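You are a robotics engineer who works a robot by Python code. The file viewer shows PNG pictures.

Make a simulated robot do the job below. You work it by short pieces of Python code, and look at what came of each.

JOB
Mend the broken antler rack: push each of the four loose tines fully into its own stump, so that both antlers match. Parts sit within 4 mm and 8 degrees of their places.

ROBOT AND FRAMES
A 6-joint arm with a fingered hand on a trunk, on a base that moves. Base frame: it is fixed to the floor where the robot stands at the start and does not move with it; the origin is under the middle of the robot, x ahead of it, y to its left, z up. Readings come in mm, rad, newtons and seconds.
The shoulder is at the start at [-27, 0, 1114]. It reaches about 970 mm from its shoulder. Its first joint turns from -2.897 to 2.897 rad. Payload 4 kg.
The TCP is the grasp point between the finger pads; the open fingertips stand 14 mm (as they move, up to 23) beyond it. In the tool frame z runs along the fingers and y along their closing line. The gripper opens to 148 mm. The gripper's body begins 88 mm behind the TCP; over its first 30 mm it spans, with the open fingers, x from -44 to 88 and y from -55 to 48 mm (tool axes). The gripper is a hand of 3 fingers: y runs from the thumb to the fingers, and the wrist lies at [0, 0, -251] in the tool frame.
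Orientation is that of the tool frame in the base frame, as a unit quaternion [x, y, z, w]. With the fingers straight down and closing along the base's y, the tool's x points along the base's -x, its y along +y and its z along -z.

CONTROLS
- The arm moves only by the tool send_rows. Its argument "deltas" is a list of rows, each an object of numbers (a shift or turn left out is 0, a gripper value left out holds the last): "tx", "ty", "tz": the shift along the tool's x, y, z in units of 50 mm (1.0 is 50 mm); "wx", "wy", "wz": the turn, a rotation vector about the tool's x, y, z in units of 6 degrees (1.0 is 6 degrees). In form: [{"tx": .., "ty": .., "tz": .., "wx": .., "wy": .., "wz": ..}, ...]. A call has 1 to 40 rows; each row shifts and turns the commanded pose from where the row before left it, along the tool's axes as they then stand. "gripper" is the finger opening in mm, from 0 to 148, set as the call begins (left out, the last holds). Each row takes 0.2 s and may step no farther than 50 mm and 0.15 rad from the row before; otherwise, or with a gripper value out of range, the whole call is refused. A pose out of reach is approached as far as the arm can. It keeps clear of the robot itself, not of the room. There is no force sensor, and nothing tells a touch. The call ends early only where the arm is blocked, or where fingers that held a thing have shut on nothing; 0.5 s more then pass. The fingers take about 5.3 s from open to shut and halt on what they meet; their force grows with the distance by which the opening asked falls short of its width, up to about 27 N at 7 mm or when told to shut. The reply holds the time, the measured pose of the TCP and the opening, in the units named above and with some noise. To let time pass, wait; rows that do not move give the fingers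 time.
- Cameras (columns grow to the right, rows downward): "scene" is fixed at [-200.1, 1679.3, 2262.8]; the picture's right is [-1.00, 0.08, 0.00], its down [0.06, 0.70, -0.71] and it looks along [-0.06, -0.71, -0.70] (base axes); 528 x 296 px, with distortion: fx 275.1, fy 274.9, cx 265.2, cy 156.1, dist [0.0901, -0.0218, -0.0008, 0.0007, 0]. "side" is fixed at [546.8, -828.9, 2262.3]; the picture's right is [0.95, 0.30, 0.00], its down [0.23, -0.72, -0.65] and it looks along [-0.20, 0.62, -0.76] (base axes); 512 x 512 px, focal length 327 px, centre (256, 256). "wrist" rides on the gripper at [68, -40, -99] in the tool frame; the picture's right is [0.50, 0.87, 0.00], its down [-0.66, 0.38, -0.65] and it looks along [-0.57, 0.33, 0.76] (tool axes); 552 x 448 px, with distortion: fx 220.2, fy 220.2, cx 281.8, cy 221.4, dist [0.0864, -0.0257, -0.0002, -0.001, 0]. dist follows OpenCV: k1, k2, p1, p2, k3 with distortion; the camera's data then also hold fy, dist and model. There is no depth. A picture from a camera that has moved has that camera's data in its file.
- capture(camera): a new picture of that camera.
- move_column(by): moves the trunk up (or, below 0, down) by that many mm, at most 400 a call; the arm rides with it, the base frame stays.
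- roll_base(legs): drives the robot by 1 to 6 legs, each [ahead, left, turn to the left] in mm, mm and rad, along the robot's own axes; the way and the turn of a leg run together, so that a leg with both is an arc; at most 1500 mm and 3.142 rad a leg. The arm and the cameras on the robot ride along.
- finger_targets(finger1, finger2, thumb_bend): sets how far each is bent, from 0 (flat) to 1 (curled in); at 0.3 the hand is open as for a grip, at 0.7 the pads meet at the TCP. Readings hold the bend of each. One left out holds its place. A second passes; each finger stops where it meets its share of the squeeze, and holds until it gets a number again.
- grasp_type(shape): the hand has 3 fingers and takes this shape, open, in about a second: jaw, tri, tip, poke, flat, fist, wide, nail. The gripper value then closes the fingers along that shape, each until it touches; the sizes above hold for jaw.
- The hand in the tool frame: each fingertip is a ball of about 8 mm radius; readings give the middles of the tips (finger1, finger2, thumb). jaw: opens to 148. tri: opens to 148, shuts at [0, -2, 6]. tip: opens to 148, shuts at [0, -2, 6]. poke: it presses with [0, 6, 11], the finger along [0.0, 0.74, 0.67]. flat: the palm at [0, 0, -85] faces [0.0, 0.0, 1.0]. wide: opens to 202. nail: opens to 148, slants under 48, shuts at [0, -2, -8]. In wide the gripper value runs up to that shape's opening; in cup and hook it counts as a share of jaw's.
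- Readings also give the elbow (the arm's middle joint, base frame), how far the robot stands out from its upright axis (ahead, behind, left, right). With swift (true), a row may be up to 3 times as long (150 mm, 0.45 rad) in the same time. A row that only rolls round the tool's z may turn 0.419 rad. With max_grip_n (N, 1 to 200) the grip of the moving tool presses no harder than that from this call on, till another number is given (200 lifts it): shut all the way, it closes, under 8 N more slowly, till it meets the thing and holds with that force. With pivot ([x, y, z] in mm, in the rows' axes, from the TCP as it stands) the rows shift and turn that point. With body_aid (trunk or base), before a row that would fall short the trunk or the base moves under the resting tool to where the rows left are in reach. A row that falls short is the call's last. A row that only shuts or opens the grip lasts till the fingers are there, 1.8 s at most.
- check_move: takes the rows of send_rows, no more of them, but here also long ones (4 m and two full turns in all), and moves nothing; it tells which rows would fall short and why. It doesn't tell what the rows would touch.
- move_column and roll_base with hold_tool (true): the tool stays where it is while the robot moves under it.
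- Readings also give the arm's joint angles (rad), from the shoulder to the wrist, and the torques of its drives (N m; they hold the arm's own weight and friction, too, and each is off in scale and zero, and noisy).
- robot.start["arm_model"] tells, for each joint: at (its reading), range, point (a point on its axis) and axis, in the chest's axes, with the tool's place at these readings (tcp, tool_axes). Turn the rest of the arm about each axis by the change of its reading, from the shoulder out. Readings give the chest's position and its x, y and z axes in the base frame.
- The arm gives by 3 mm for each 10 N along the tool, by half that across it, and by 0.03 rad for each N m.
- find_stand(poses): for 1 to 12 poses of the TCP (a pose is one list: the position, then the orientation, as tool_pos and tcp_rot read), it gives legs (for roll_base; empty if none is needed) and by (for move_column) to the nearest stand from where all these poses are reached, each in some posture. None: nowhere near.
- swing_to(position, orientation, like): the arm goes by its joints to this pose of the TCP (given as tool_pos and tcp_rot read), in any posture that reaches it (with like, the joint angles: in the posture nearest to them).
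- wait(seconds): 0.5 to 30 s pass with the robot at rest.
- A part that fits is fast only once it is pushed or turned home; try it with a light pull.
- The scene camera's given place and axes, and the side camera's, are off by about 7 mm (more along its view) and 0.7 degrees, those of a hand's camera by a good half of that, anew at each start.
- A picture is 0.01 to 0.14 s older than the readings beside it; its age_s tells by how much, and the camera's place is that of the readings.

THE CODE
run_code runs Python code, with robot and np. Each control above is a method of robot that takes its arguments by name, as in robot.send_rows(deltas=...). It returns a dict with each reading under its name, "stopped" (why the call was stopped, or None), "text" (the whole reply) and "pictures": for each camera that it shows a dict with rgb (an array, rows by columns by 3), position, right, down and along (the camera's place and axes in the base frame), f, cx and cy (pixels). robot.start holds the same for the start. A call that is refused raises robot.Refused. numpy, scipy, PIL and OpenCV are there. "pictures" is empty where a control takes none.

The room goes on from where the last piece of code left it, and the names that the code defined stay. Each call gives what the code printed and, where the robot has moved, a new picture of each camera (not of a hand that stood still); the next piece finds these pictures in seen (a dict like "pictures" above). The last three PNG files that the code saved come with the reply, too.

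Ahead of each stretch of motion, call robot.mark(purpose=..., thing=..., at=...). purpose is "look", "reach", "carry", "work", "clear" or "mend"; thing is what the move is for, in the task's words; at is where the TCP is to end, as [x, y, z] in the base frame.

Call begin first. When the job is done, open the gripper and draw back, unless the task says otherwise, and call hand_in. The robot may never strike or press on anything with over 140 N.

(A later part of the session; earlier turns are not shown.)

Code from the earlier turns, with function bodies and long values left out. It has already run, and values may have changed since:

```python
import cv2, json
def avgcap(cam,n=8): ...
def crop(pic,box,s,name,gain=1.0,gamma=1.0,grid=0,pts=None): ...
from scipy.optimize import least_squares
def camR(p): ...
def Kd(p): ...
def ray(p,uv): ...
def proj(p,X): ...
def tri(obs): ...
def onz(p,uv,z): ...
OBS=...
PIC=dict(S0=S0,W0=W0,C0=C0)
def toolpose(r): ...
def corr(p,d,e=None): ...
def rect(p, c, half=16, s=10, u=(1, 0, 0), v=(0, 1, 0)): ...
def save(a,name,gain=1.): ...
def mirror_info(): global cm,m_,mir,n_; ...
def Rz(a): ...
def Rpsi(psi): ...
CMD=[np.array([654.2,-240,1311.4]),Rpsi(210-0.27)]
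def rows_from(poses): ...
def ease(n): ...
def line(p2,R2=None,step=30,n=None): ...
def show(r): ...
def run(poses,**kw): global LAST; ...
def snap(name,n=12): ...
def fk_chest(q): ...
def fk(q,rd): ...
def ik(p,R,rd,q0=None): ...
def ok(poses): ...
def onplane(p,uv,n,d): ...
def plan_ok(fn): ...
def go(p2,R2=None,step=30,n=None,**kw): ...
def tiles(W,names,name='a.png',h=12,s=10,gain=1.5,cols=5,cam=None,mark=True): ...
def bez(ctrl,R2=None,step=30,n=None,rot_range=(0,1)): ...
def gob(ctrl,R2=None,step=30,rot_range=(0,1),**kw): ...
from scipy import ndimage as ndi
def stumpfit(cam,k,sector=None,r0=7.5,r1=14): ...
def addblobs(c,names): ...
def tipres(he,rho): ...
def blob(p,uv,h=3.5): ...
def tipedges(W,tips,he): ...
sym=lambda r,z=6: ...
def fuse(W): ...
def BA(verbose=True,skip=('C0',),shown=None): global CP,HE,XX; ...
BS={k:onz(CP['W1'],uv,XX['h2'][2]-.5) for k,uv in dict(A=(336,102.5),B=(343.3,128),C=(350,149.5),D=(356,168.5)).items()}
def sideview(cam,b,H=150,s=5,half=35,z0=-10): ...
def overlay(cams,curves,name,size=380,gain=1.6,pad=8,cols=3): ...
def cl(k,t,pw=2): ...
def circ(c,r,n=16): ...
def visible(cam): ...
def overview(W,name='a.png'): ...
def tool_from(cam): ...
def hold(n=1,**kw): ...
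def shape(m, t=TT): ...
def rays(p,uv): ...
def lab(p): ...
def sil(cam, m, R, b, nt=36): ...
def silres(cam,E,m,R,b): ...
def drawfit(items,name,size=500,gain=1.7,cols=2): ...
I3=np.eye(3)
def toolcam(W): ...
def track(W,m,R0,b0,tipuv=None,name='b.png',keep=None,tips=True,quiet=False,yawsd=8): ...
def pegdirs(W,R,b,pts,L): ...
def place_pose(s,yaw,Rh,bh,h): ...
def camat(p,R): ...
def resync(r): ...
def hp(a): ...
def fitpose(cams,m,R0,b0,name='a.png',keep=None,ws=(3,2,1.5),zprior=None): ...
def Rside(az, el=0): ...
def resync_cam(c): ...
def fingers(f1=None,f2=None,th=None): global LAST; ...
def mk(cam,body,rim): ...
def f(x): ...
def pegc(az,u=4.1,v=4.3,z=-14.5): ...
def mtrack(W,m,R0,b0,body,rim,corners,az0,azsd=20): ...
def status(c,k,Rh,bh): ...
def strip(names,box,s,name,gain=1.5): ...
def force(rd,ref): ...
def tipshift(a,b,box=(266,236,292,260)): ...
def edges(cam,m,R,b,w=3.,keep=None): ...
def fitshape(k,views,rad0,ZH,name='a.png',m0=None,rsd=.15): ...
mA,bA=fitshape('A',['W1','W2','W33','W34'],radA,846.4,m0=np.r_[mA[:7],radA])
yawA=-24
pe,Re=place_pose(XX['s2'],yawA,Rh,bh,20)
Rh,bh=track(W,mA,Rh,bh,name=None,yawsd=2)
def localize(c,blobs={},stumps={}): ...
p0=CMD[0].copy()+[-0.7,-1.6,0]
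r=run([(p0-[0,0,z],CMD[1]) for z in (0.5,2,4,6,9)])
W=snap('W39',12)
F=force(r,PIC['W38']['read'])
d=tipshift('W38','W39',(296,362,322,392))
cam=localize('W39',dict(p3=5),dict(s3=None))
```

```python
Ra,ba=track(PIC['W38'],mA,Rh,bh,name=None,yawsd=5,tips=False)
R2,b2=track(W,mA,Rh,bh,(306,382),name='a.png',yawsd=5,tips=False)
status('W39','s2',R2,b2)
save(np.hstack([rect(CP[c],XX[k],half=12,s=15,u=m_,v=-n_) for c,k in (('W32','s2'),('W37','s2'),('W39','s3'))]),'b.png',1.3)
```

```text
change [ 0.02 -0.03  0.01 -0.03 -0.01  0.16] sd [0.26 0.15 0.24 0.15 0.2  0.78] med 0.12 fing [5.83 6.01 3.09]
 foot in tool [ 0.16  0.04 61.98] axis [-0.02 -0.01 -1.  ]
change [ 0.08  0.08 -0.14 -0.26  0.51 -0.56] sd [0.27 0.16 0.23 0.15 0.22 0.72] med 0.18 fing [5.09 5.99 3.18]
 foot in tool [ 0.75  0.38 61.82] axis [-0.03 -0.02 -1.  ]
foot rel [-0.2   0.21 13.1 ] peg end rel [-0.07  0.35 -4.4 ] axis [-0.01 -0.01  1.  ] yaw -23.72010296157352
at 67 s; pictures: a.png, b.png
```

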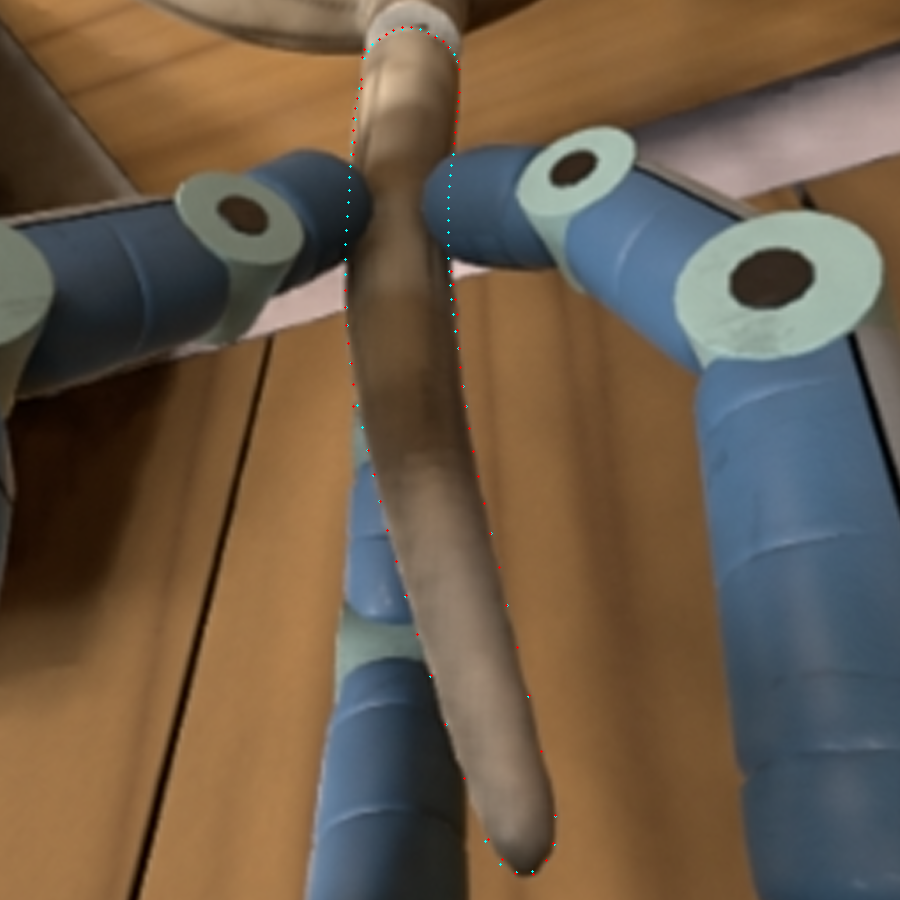

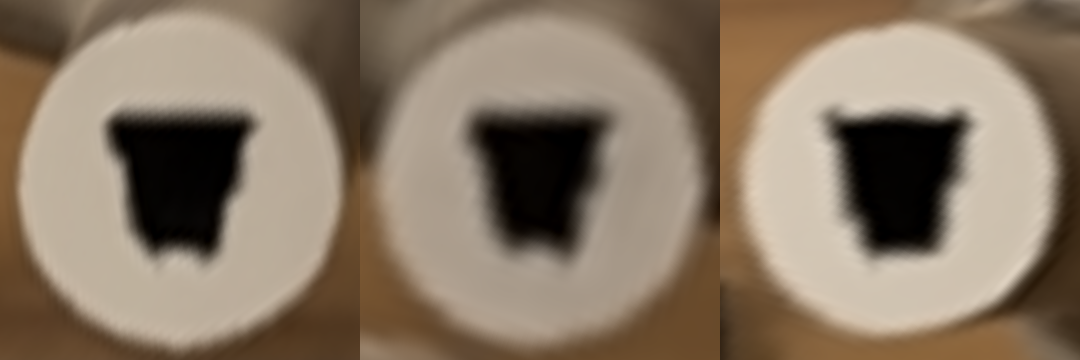

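```python
p0=CMD[0].copy()+[0.3,0.5,0];R0=CMD[1].copy()
r=run([(p0-[0,0,z],Rz(a)@R0) for z,a in ((0.5,1.2),(2,2.2),(4.5,2.2),(7,2.2))])
W=snap('W40',12);fuse(W);F=force(r,PIC['W38']['read']);print(F)
cam=localize('W40',dict(p3=5),dict(s3=None))
R2,b2=track(W,mA,R2,b2,name=None,yawsd=5,tips=False)
status('W40','s2',R2,b2)
strip(['W39','W40'],(250,130,300,180),11,'a.png')
```

```text
stopped None t 68.5 pos [ 888.5 -283.8 1083.4] err [0.83 0.92 1.37] roterr [ 0.21  0.14 -0.06] open 21.3
 tips [[11.8, 7.7, 4.0], [-11.6, 6.6, 3.3], [0.4, -12.0, 2.9]] bend [0.68, 0.69, 0.65]
 q [0.522, 0.48, 0.0, 1.269, 0.052, 1.271, -0.668] tau [1.47, -19.67, -0.12, -6.81, -0.08, -0.31, -0.02] chest [346.4, -1.0, 1119.7]
[-0.91  0.03  1.47]
s3 rad 10.450996546364905 e 0.05210718490526656 [-0.09  0.5 ]
[-0.07  0.05 -0.59] [-0.3   0.11  0.16 -0.22]
change [-0.16  0.05  0.16  0.23 -0.2   0.56] sd [0.27 0.16 0.24 0.17 0.21 0.81] med 0.18 fing [6.03 5.84 3.24]
 foot in tool [ 0.38  0.2  61.98] axis [-0.02 -0.01 -1.  ]
foot rel [-0.13  0.08  5.51] peg end rel [ -0.16   0.18 -11.99] axis [ 0.   -0.01  1.  ] yaw -22.16721646874967
at 69 s; pictures: scene, wrist, side, a.png
```

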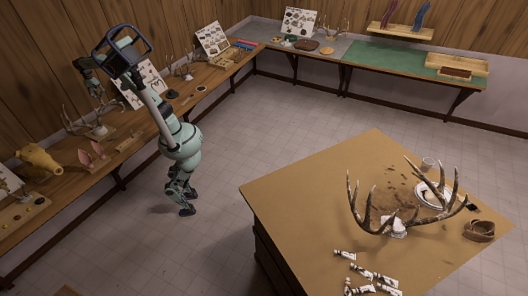

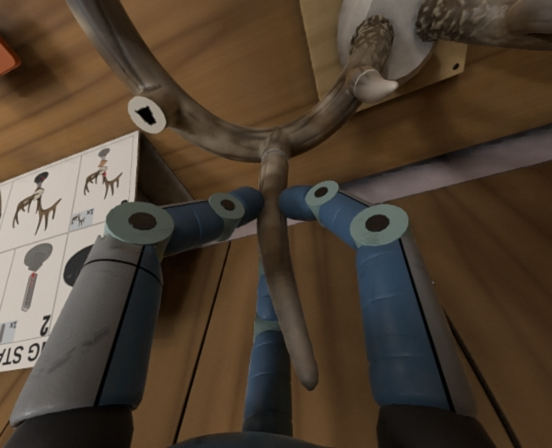

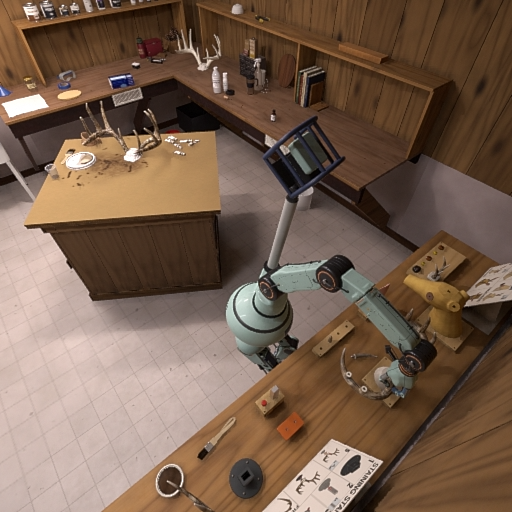

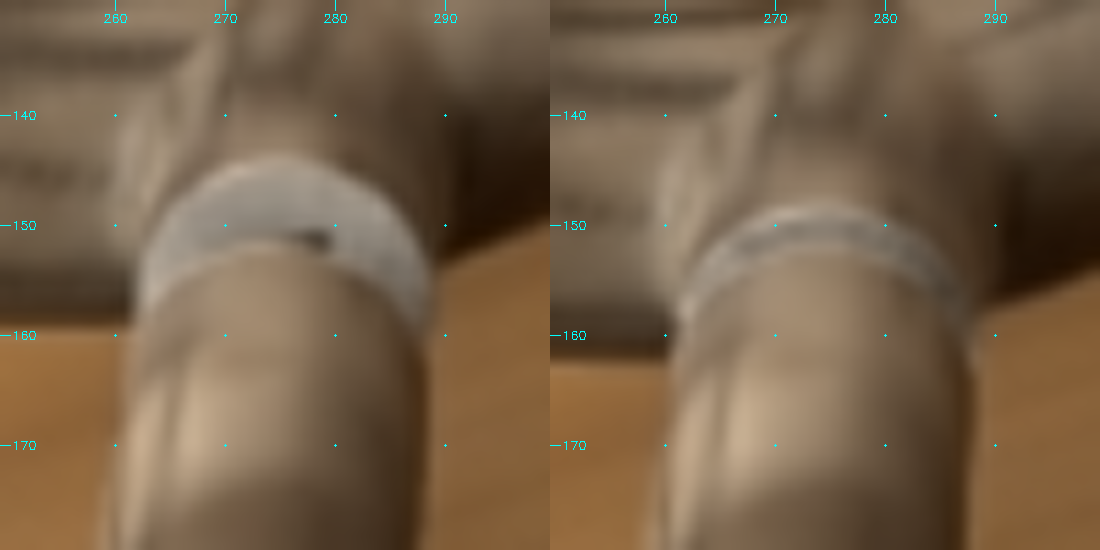

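```python
p1=CMD[0].copy()
r=run([(p1-[0,0,z],CMD[1]) for z in (3,6,9,12,13)])
W=snap('W41',12);fuse(W);print(force(r,PIC['W38']['read']))
r=run([(p1-[0,0,z],CMD[1]) for z in (9,5,3)])
W=snap('W42',12);fuse(W);print(force(r,PIC['W38']['read']))
strip(['W40','W41','W42'],(255,135,295,175),10,'a.png')
```

```text
stopped None t 69.6 pos [ 888.4 -283.3 1077.3] err [0.73 1.42 8.27] roterr [-0.1  -0.04 -0.06] open 21.8
 tips [[12.3, 6.7, 3.5], [-11.6, 6.6, 3.3], [0.4, -12.0, 2.9]] bend [0.68, 0.69, 0.65]
 q [0.522, 0.482, 0.0, 1.285, 0.052, 1.246, -0.668] tau [2.97, -9.98, -0.15, -1.53, -0.42, -0.61, -0.04] chest [345.7, 1.2, 1117.3]
[-0.31  3.61 17.9 ]
stopped None t 70.5 pos [ 887.6 -283.7 1079.3] err [-0.07  1.02  0.27] roterr [ 0.04  0.29 -0.06] open 21.8
 tips [[11.7, 6.3, 3.2], [-11.6, 6.6, 3.3], [0.4, -12.0, 2.9]] bend [0.68, 0.69, 0.65]
 q [0.524, 0.482, 0.0, 1.278, 0.054, 1.258, -0.67] tau [1.85, -21.67, -0.1, -7.67, -0.46, -0.16, 0.01] chest [346.4, 0.4, 1119.6]
[ 0.1   0.12 -1.99]
at 71 s; pictures: scene, wrist, side, a.png
```

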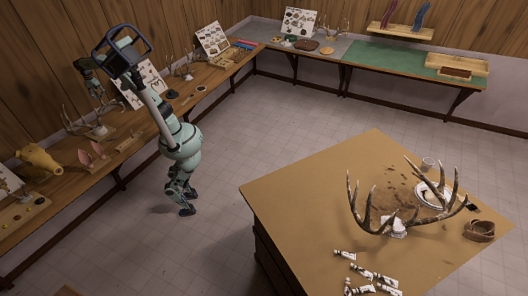

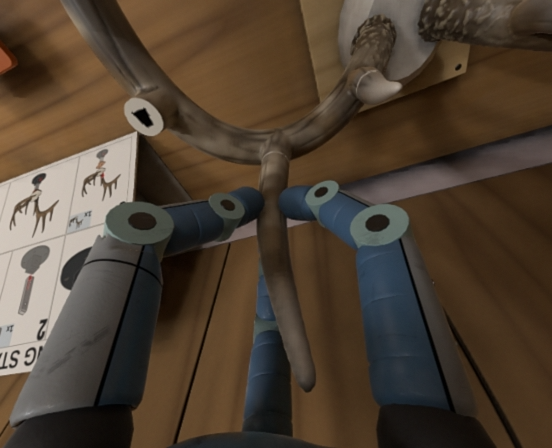

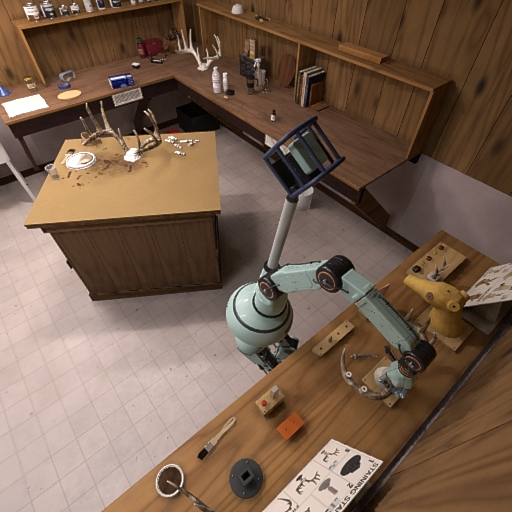

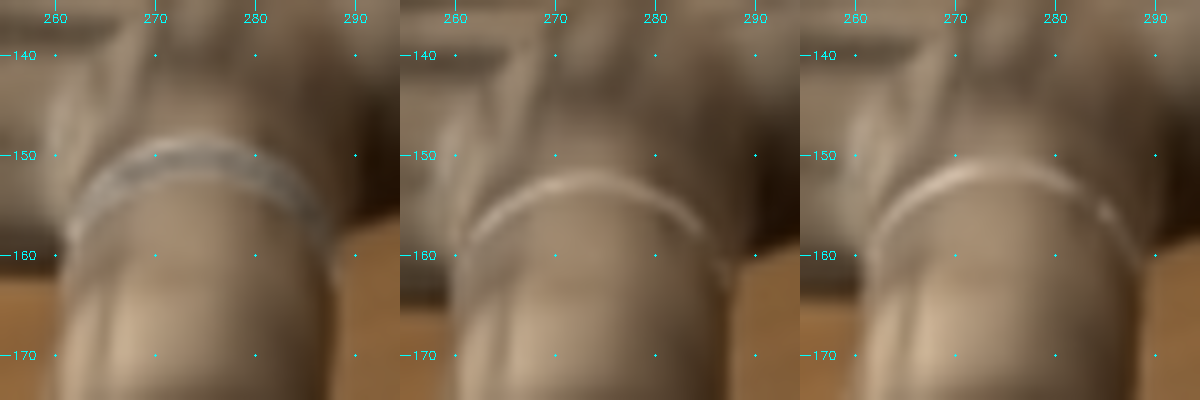

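```python
r=run([(p1-[0,0,z],CMD[1]) for z in (1.0,)])
W=snap('W43',12);fuse(W);print(force(r,PIC['W38']['read']))
strip(['W41','W42','W43'],(255,135,295,175),10,'a.png')
for c in ('W41','W42','W43'):
    localize(c,dict(p3=5),dict(s3=None));R3,b3=track(PIC[c],mA,R2,b2,name=None,yawsd=5,tips=False,quiet=True);status(c,'s2',R3,b3)
```

```text
stopped None t 71.1 pos [ 888.7 -283.8 1081. ] err [ 1.03  0.92 -0.03] roterr [ 0.04  0.29 -0.15] open 21.8
 tips [[11.2, 7.5, 2.7], [-11.6, 6.6, 3.3], [0.4, -12.0, 2.9]] bend [0.68, 0.69, 0.65]
 q [0.522, 0.482, 0.0, 1.274, 0.052, 1.264, -0.668] tau [1.86, -21.44, -0.25, -7.88, -0.22, -0.25, 0.02] chest [346.4, 0.3, 1119.7]
[-0.63  0.41 -1.63]
s3 rad 10.374092801524178 e 0.07447326864337711 [0.91 0.3 ]
[-0.35  0.06  0.44] [ 0.22  0.09 -0.17  0.02]
foot rel [-0.74  1.17  0.67] peg end rel [ -0.74   1.15 -16.83] axis [-0.  0.  1.] yaw -22.68118353255518
s3 rad 10.474428395369607 e 0.07435322033176917 [ 0.15 -0.25]
[-0.02 -0.28 -0.32] [-0.22  0.05  0.07 -0.06]
foot rel [-0.69  1.49  1.26] peg end rel [ -0.7    1.82 -16.24] axis [ 0.   -0.02  1.  ] yaw -22.792483809947434
s3 rad 10.439873104479272 e 0.06046834969567971 [ 0.94 -0.12]
[-0.31 -0.24  0.23] [ 0.04  0.02 -0.12  0.05]
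foot rel [-1.12  2.25  3.21] peg end rel [ -1.22   2.62 -14.28] axis [ 0.01 -0.02  1.  ] yaw -24.02687918211887
at 71 s; pictures: scene, wrist, side, a.png
```

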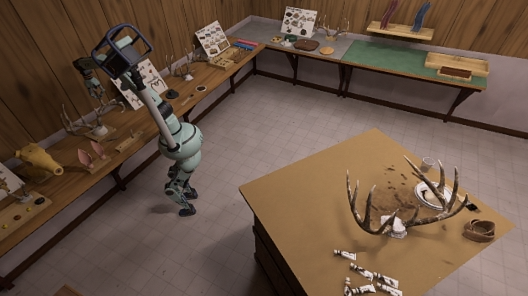

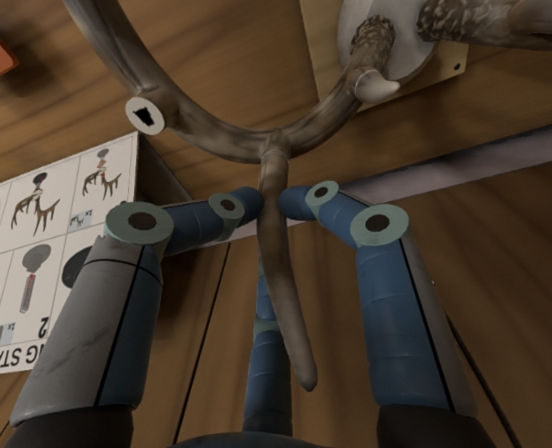

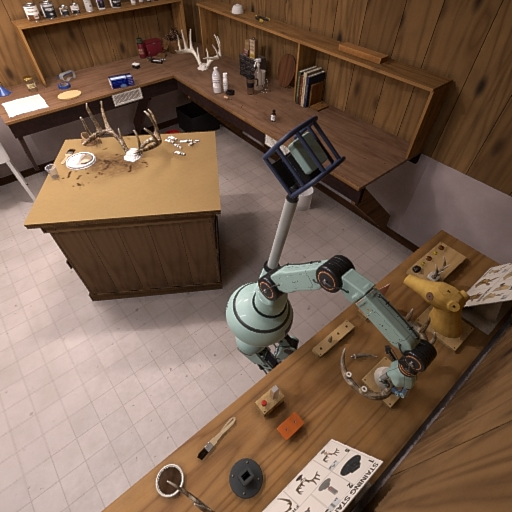

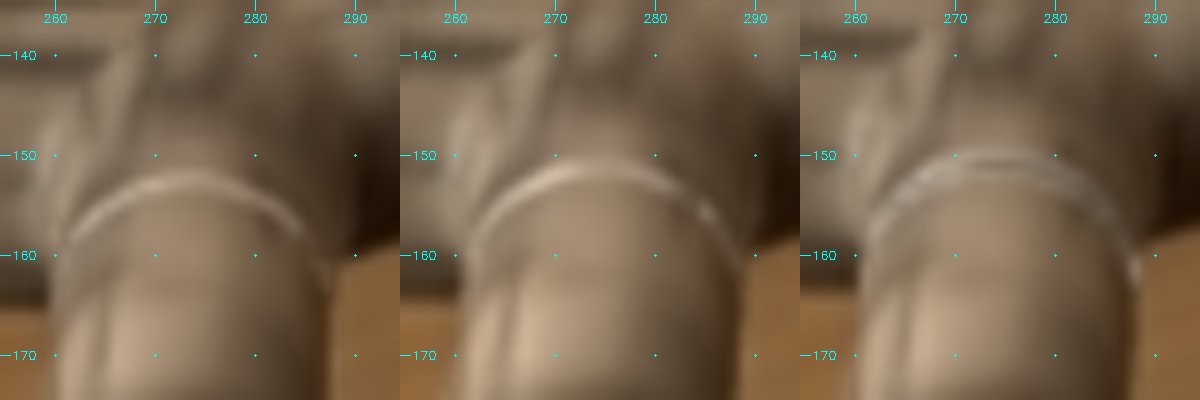

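```python
r=run([(p1-[0,0,z],CMD[1]) for z in (5,9,10,6)])
ps=CMD[0].copy()
robot.mark(purpose="clear",thing="loose tine (longest)",at=(ps+[-1,13,110]).tolist())
path=[(ps.copy(),CMD[1])]*2+bez([ps+[0,0,45],ps+[-1,13,70],ps+[-1,13,110]],step=20)
r=run(plan_ok(lambda i:path),gripper=48)
W=snap('W44',16);fuse(W)
strip(['W44'],(235,100,315,200),10,'a.png')
tiles(W,list(XX),'b.png',h=20,s=6,gain=1.2)
```

```text
stopped None t 72.1 pos [ 887.5 -284.6 1078.4] err [-0.17  0.12  2.37] roterr [-0.04  0.2  -0.14] open 21.8
 tips [[11.2, 7.5, 2.7], [-11.6, 6.6, 3.3], [0.4, -12.0, 2.9]] bend [0.68, 0.69, 0.65]
 q [0.522, 0.48, 0.0, 1.283, 0.052, 1.253, -0.668] tau [2.44, -18.82, -0.19, -6.16, -0.24, -0.31, -0.08] chest [346.2, 0.5, 1119.7]
stopped None t 75.3 pos [ 887.9 -271.7 1187. ] err [1.23 0.02 0.97] roterr [-0.04  0.2  -0.14] open 47.5
 tips [[27.0, 15.5, 6.1], [-27.1, 16.2, 6.5], [-0.1, -31.9, 5.4]] bend [0.57, 0.57, 0.57]
 q [0.518, 0.438, 0.0, 1.038, 0.049, 1.541, -0.649] tau [1.55, -18.87, 0.06, -7.15, -0.07, -0.16, -0.08] chest [346.3, 0.3, 1119.7]
at 75 s; pictures: scene, wrist, side, a.png, b.png
```

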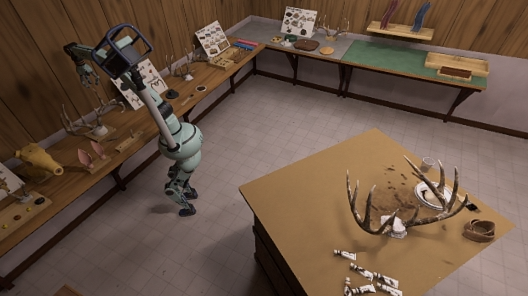

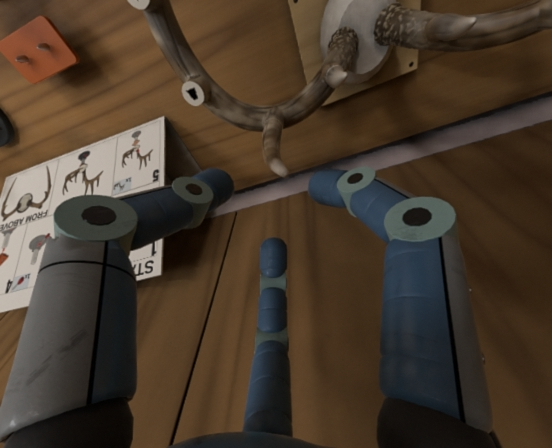

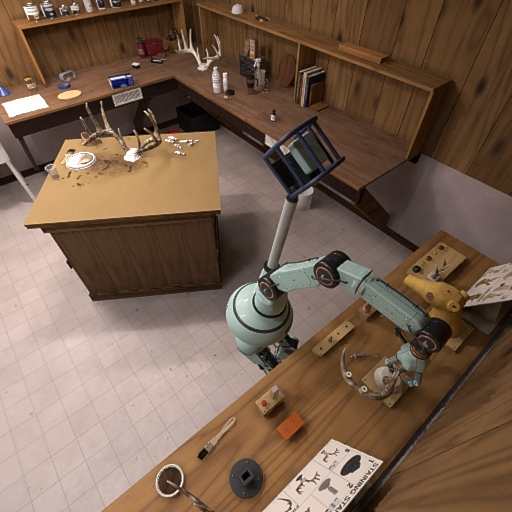

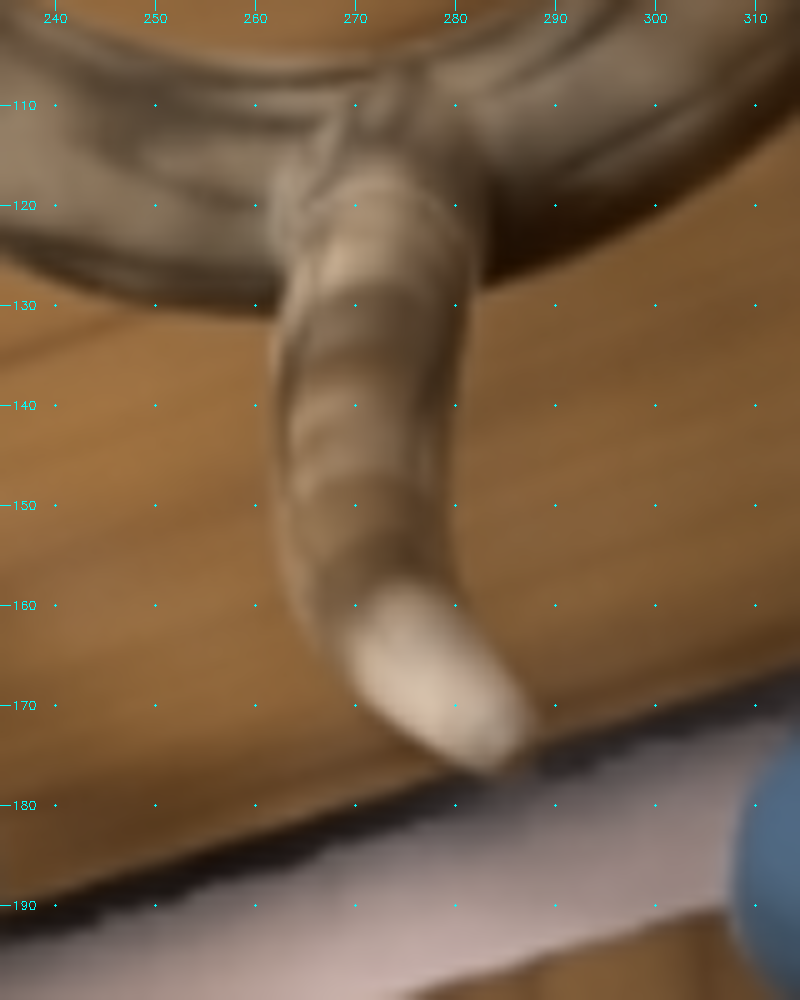

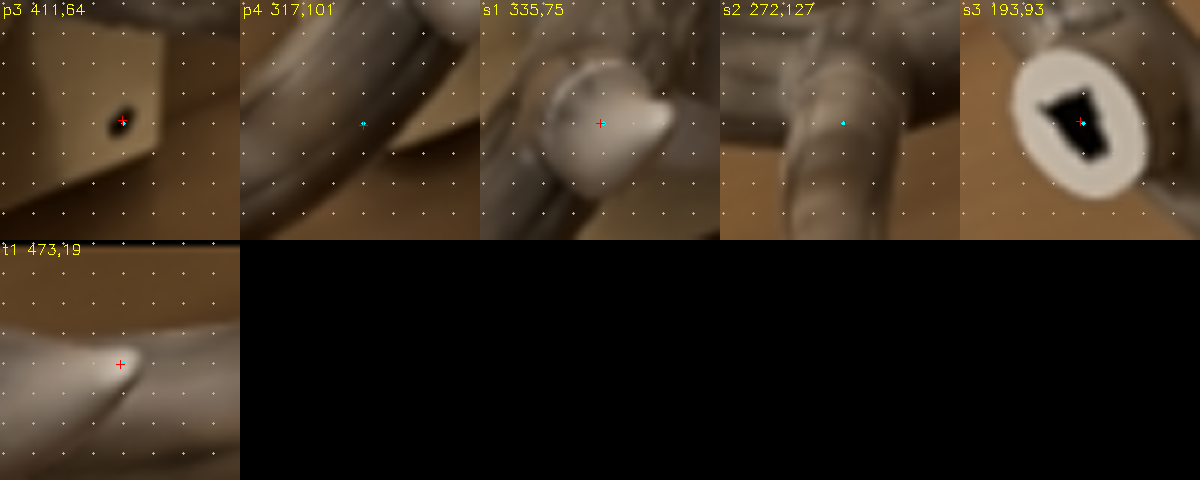

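```python
OBS['W44']=dict(p3=blob(W,(410.7,63.8),4),t1=(473.4,18.4));addblobs('W44',['s3'])
OBS['W12']['hC']=(274,163.5);OBS['W33']['hC']=(369.3,140.3);OBS['W36']['hA']=(275.8,137.2)
BS['B']=np.array([666.3,-51.5,846.4])
robot.mark(purpose="reach",thing="loose tine (second shortest)",at=[666,-52,870])
r=gob([[820,-190,1200],[672,-60,1130],[665,-54,945]],Rpsi(245),step=32,gripper=40)
W=snap('W45',16);fuse(W)
overview(W);
XX['hC']=np.array([699,-1.2,845.4])
tiles(W,list(XX),'b.png')
crop(W,(235,110,325,200),10,'c.png',gain=1.6,grid=10)
```

```text
W44 s3 rad 10.46 e 0.06 [-0.    0.74]
stopped None t 79.5 pos [664.2 -53.3 947.1] err [-0.8  0.7  2.1] roterr [0.   0.   0.06] open 40.3
 tips [[24.0, 13.6, 6.2], [-22.6, 14.4, 5.8], [0.1, -27.8, 6.0]] bend [0.59, 0.6, 0.59]
 q [0.185, -0.003, 0.0, 2.491, 0.056, 0.515, -2.421] tau [0.4, -9.6, -0.25, -4.6, -0.02, -0.18, 0.04] chest [346.3, 0.3, 1119.7]
at 80 s; pictures: scene, wrist, side, a.png, b.png, c.png
```

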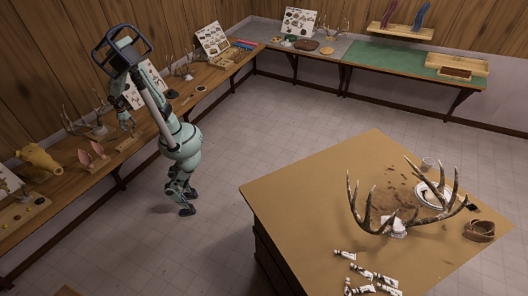

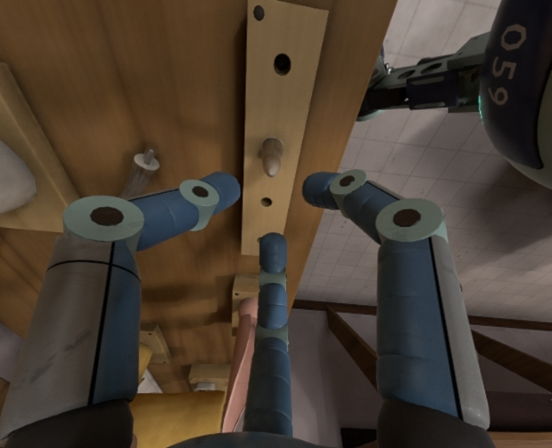

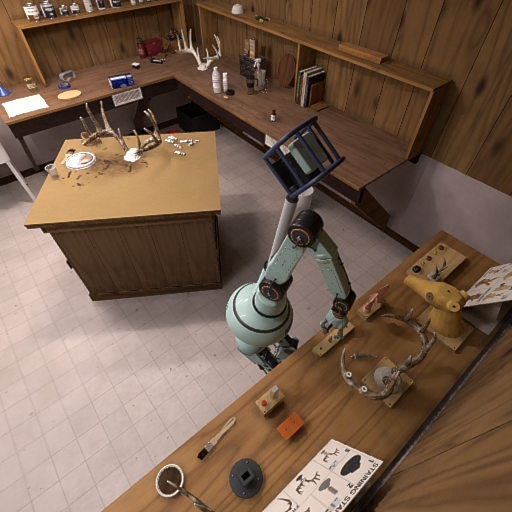

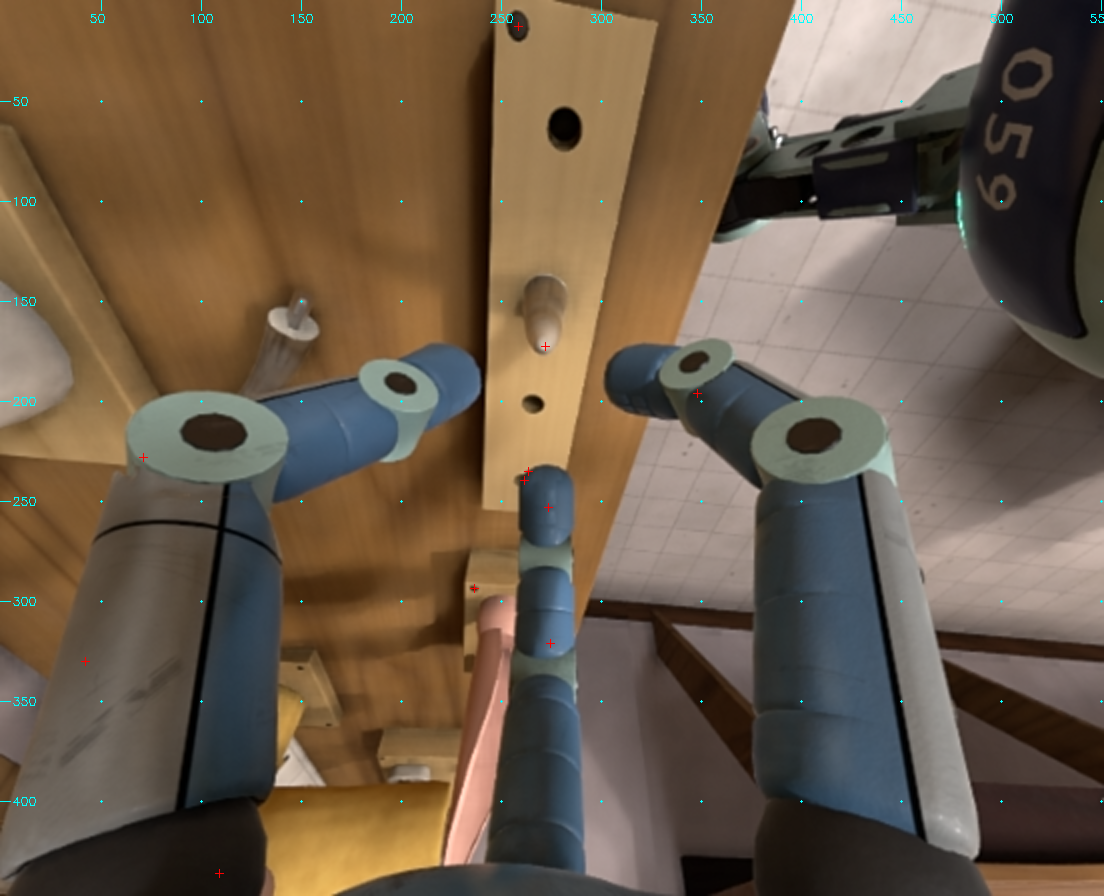

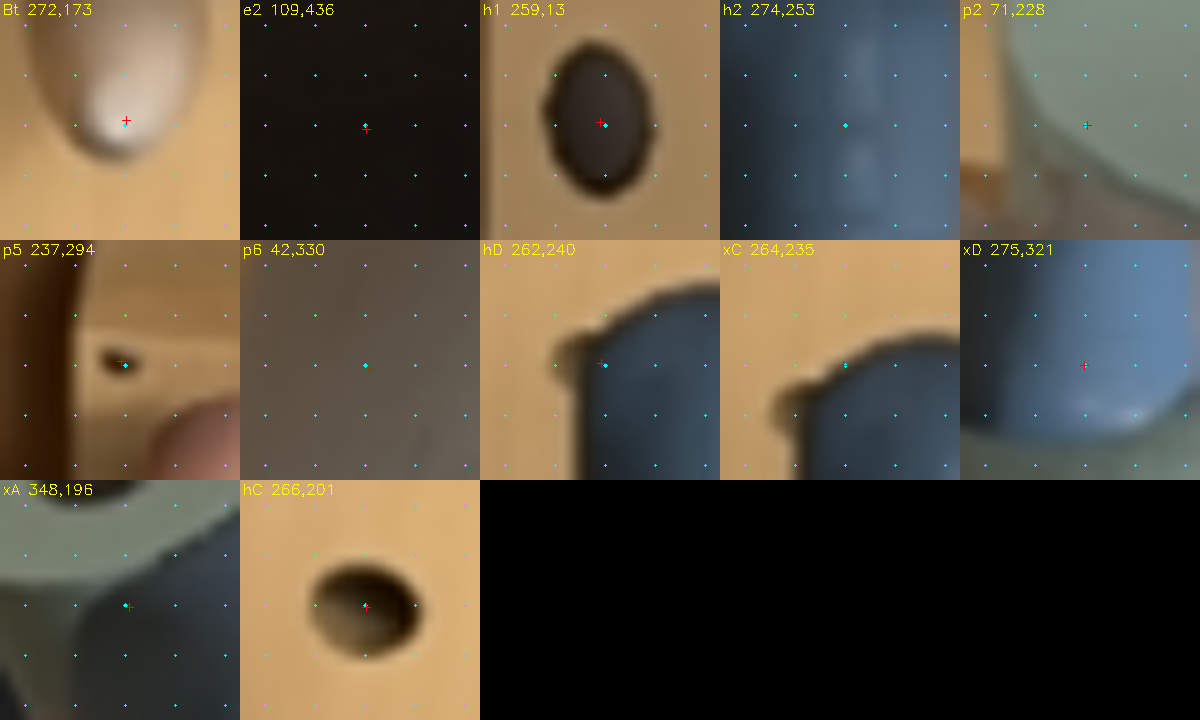

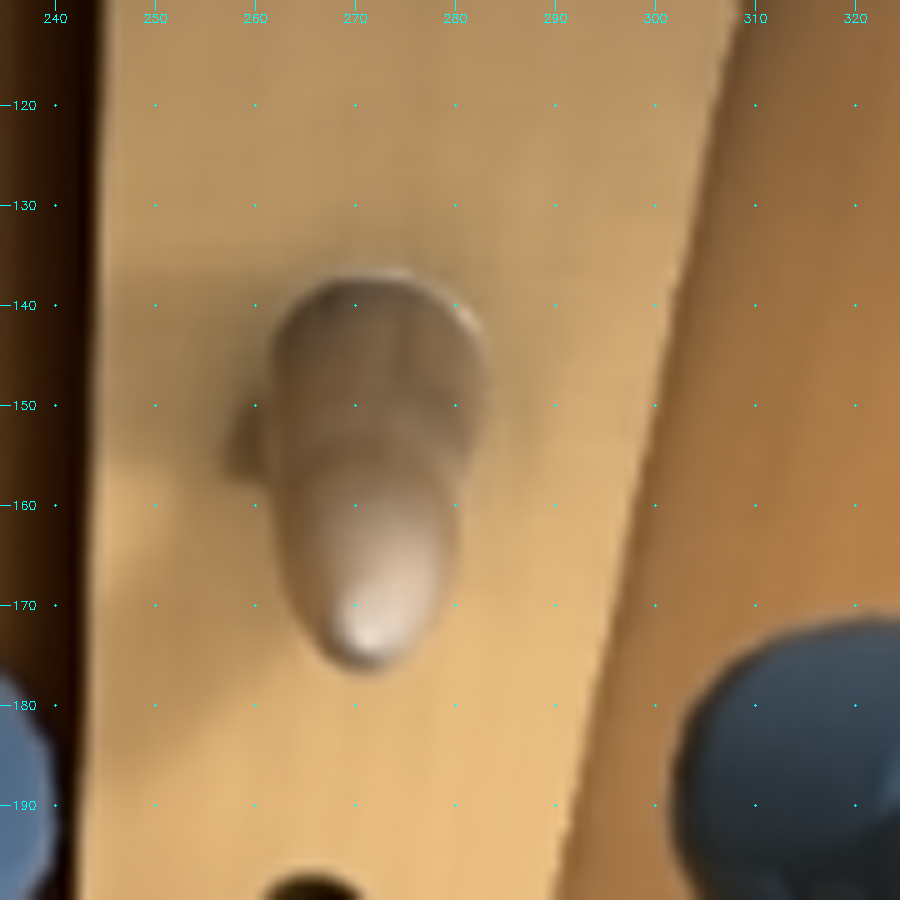

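```python
def disc(p,uv,h):
    g=np.asarray(p['rgb']).mean(2).astype(np.float32);x,y=np.round(uv).astype(int);a=g[y-h:y+h+1,x-h:x+h+1]
    A=cv2.resize(a,None,fx=6,fy=6,interpolation=cv2.INTER_LINEAR);bg=np.median(np.r_[a[0],a[-1],a[:,0],a[:,-1]]);lb,_=ndi.label(A<0.7*bg);M=ndi.binary_fill_holes(lb==lb[6*h+3,6*h+3])
    cy,cx=ndi.center_of_mass(M);return (x-h+(cx+.5)/6-.5,y-h+(cy+.5)/6-.5)
OBS['W45']=dict(h1=(258.4,12.5),p5=blob(W,(236.5,293.6),3.3),hC=(266,201.5),hA=disc(W,(282,64),15),Bt=(271.6,172.7))
OBS['W36']['hA']=disc(PIC['W36'],(275.8,137.2),10);OBS['W33']['hC']=disc(PIC['W33'],(369.3,140.3),9);OBS['W12']['hC']=disc(PIC['W12'],(274,163.5),11)
print(OBS['W45']['hA'],OBS['W36']['hA'],OBS['W33']['hC'],OBS['W12']['hC'])
BA(False);print({k:XX[k] for k in ('hA','hC','hD','Bt','s3','s4')});resync_cam('W45');mirror_info()
radB=np.array([9.8,9.3,8.6,7.7,6.7,5.3,3.7,2.3])
m0=np.r_[XX['Bt']-BS['B']-[0,0,.7],0,0,0,0,radB]
mB,bB=fitshape('B',['W33','W34','W36','W45'],radB,846.4,m0=m0)
g=bB+shape(mB,19/mB[2])[0][0];print(g)
r=gob([[g[0],g[1],910],[g[0],g[1],871]],Rpsi(245),step=20,gripper=32)
W=snap('W46',16);fuse(W)
tiles(W,list(XX),'b.png',h=20,s=6)
crop(W,(235,165,315,305),7,'c.png',gain=1.6,grid=10,pts=sil(corr(W,HE),mB,I3,bB,12)[0])
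```

```text
(np.float64(281.8866968710595), np.float64(63.943630685317146)) (np.float64(275.60854675402027), np.float64(137.37408179471907)) (np.float64(369.20818685416003), np.float64(140.26986790241824)) (np.float64(273.79406737053796), np.float64(163.31028154851685))
{'hA': array([ 633.72, -102.06,  845.79]), 'hC': array([698.78,  -1.21, 845.8 ]), 'hD': array([731.55,  49.31, 845.73]), 'Bt': array([658.63, -63.58, 917.67]), 's3': array([ 804.86, -303.77, 1029.19]), 's4': array([ 743.74, -265.53, 1028.16])}
cmd err [-1.8   1.13  2.3 ] [0.04 0.03 0.12]
[ 938.42 -155.67  840.32] [0.54 0.84 0.  ] 57.171070082298954 [ 1.38  0.57 -0.23]
1 [-4.52  7.38 44.46] 8.65419217987054 121.46174085647702
2 [ -2.29  26.87 140.67] 26.96542878696403 94.87948715451488
3 [  2.76  19.35 104.87] 19.545681347957476 81.88626959676395
4 [ 4.59 13.49 72.29] 14.253060170921051 71.20627894947432
shape [ -8.24 -11.88  71.13  -0.35   5.28  -6.36 -19.19   9.8    9.27   8.24   7.04   6.12   4.96   3.6    2.22 666.81 -51.65] med 0.1290468538069239 lean az -124.73403053541637 14.461397427989304
[666.54 -51.87 865.4 ]
stopped None t 81.1 pos [668.  -51.8 870.6] err [ 1.46  0.07 -0.4 ] roterr [-0.    0.    0.06] open 30.9
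 tips [[20.4, 12.1, 5.9], [-20.7, 11.9, 5.7], [0.2, -23.4, 6.0]] bend [0.61, 0.62, 0.62]
 q [0.173, 0.244, 0.0, 2.512, 0.103, 0.246, -2.459] tau [0.97, -12.96, -0.14, -2.2, 0.05, -0.34, -0.05] chest [346.4, 0.3, 1119.7]
at 81 s; pictures: scene, wrist, side, a.png, b.png, c.png
```

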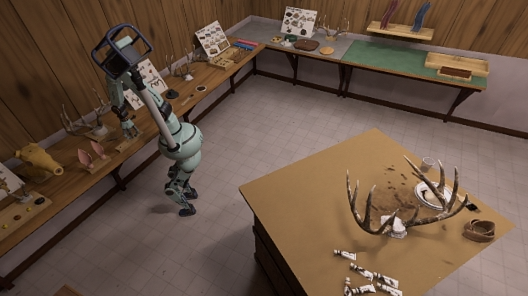

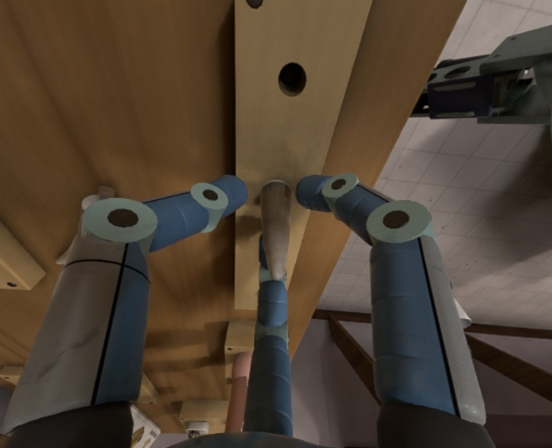

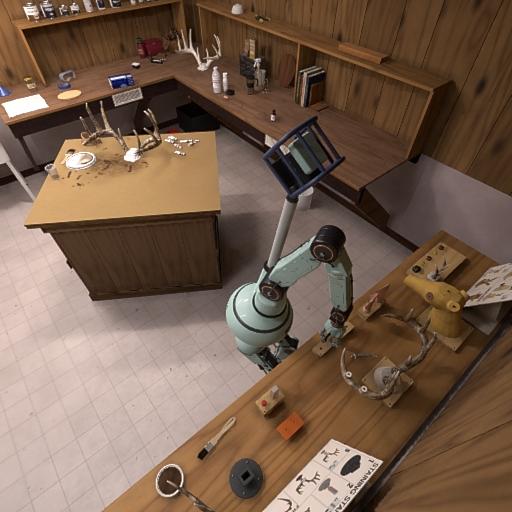

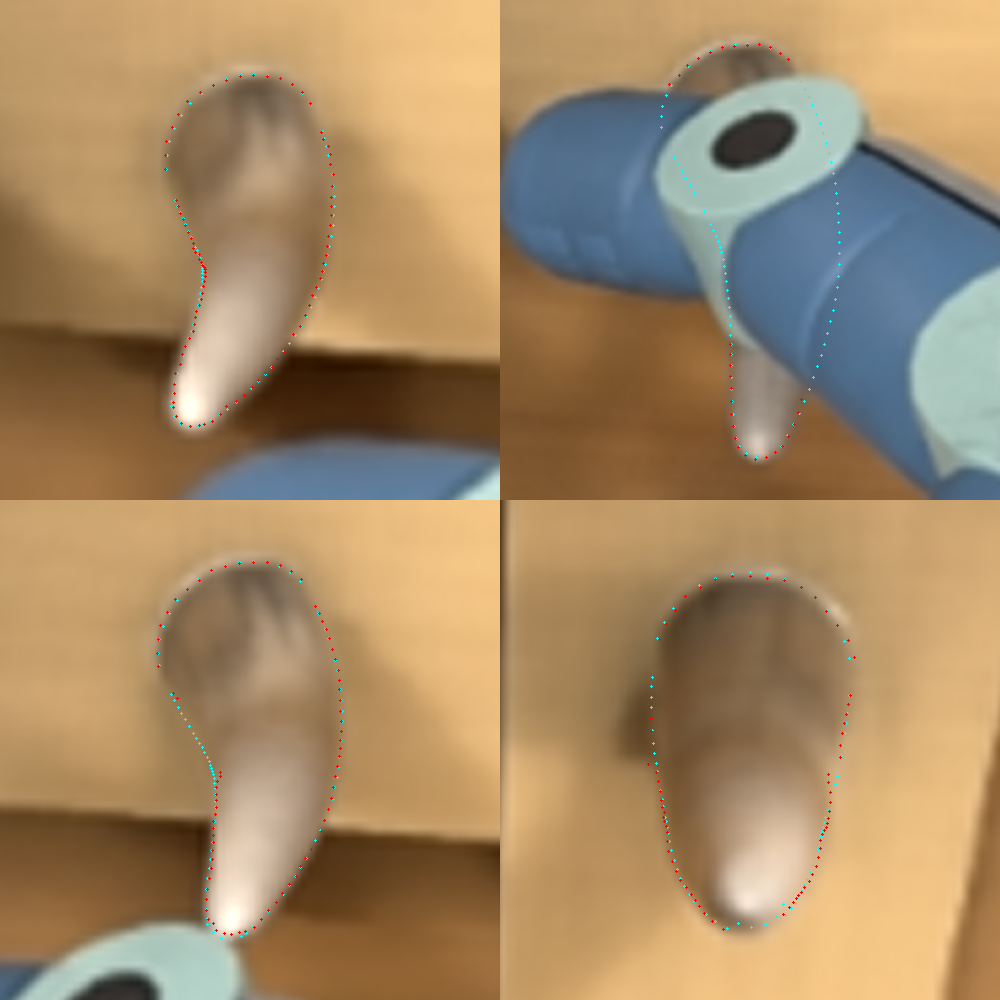

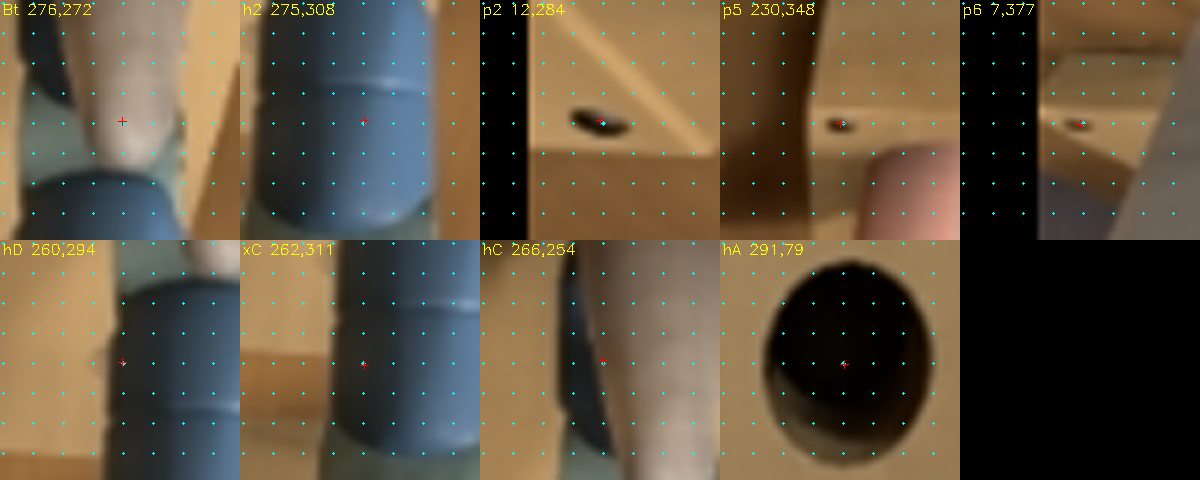

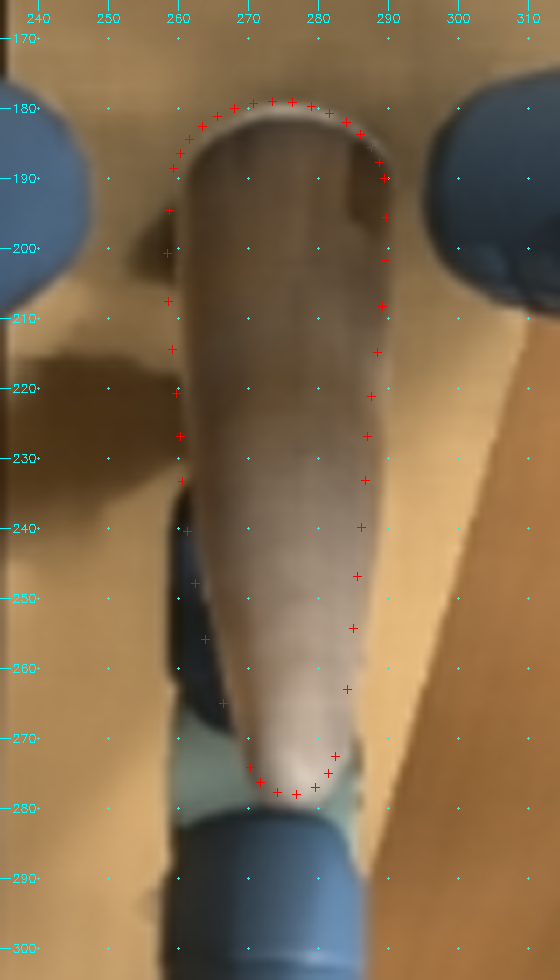

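```python
OBS['W46']=dict(hA=(291.9,79.3),p5=blob(W,(229.5,348.2),3.5),p2=(11.4,283.9),p6=(6.3,377.2),Bt=(277,274.3))
BA(False)
LUM=0.5
mB,bB=fitshape('B',['W33','W36','W45','W46'],radB,846.4,m0=mB)
pt,Rt=tool_from(CP['W46']);g=bB+shape(mB,19/mB[2])[0][0];off=g-pt;off[2]=0;print(off)
off=np.clip(off,-2.5,2.5)
Rh0,bh0=Rt.T,Rt.T@(bB-pt-off)
r=run([(CMD[0]+off,CMD[1])]*2,gripper=13)
W=snap('W47',10);fuse(W)
Rh,bh=track(W,mB,Rh0,bh0,name='b.png',yawsd=3)
```

```text
shape [ -7.67 -11.48  70.78   0.34   5.34  -7.64 -17.65   9.78   9.19   8.29   7.22   6.3    5.11   3.7    2.7  666.2  -51.68] med 0.1959128209624966 lean az -123.73704511732996 13.802131660706356
[-2.09  0.    0.  ]
stopped None t 82.0 pos [665.6 -50.8 872. ] err [1.15 1.07 1.  ] roterr [ 0.03 -0.11  0.06] open 17.5
 tips [[12.6, 6.9, 5.7], [-12.9, 7.5, 4.9], [-0.2, -14.5, 4.7]] bend [0.67, 0.67, 0.65]
 q [0.173, 0.237, 0.0, 2.52, 0.105, 0.244, -2.461] tau [0.51, -11.84, 0.18, -2.55, -0.07, -0.23, -0.05] chest [346.4, 0.3, 1119.7]
change [ 0.76 -0.22 -1.08 -1.01  1.07 -1.6 ] sd [0.29 0.16 0.43 0.35 0.34 1.39] med 0.14 fing [5.12 6.93 5.74]
 foot in tool [ 0.82  0.14 22.93] axis [-0.02 -0.02 -1.  ]
at 82 s; pictures: scene, wrist, side, a.png, b.png
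```

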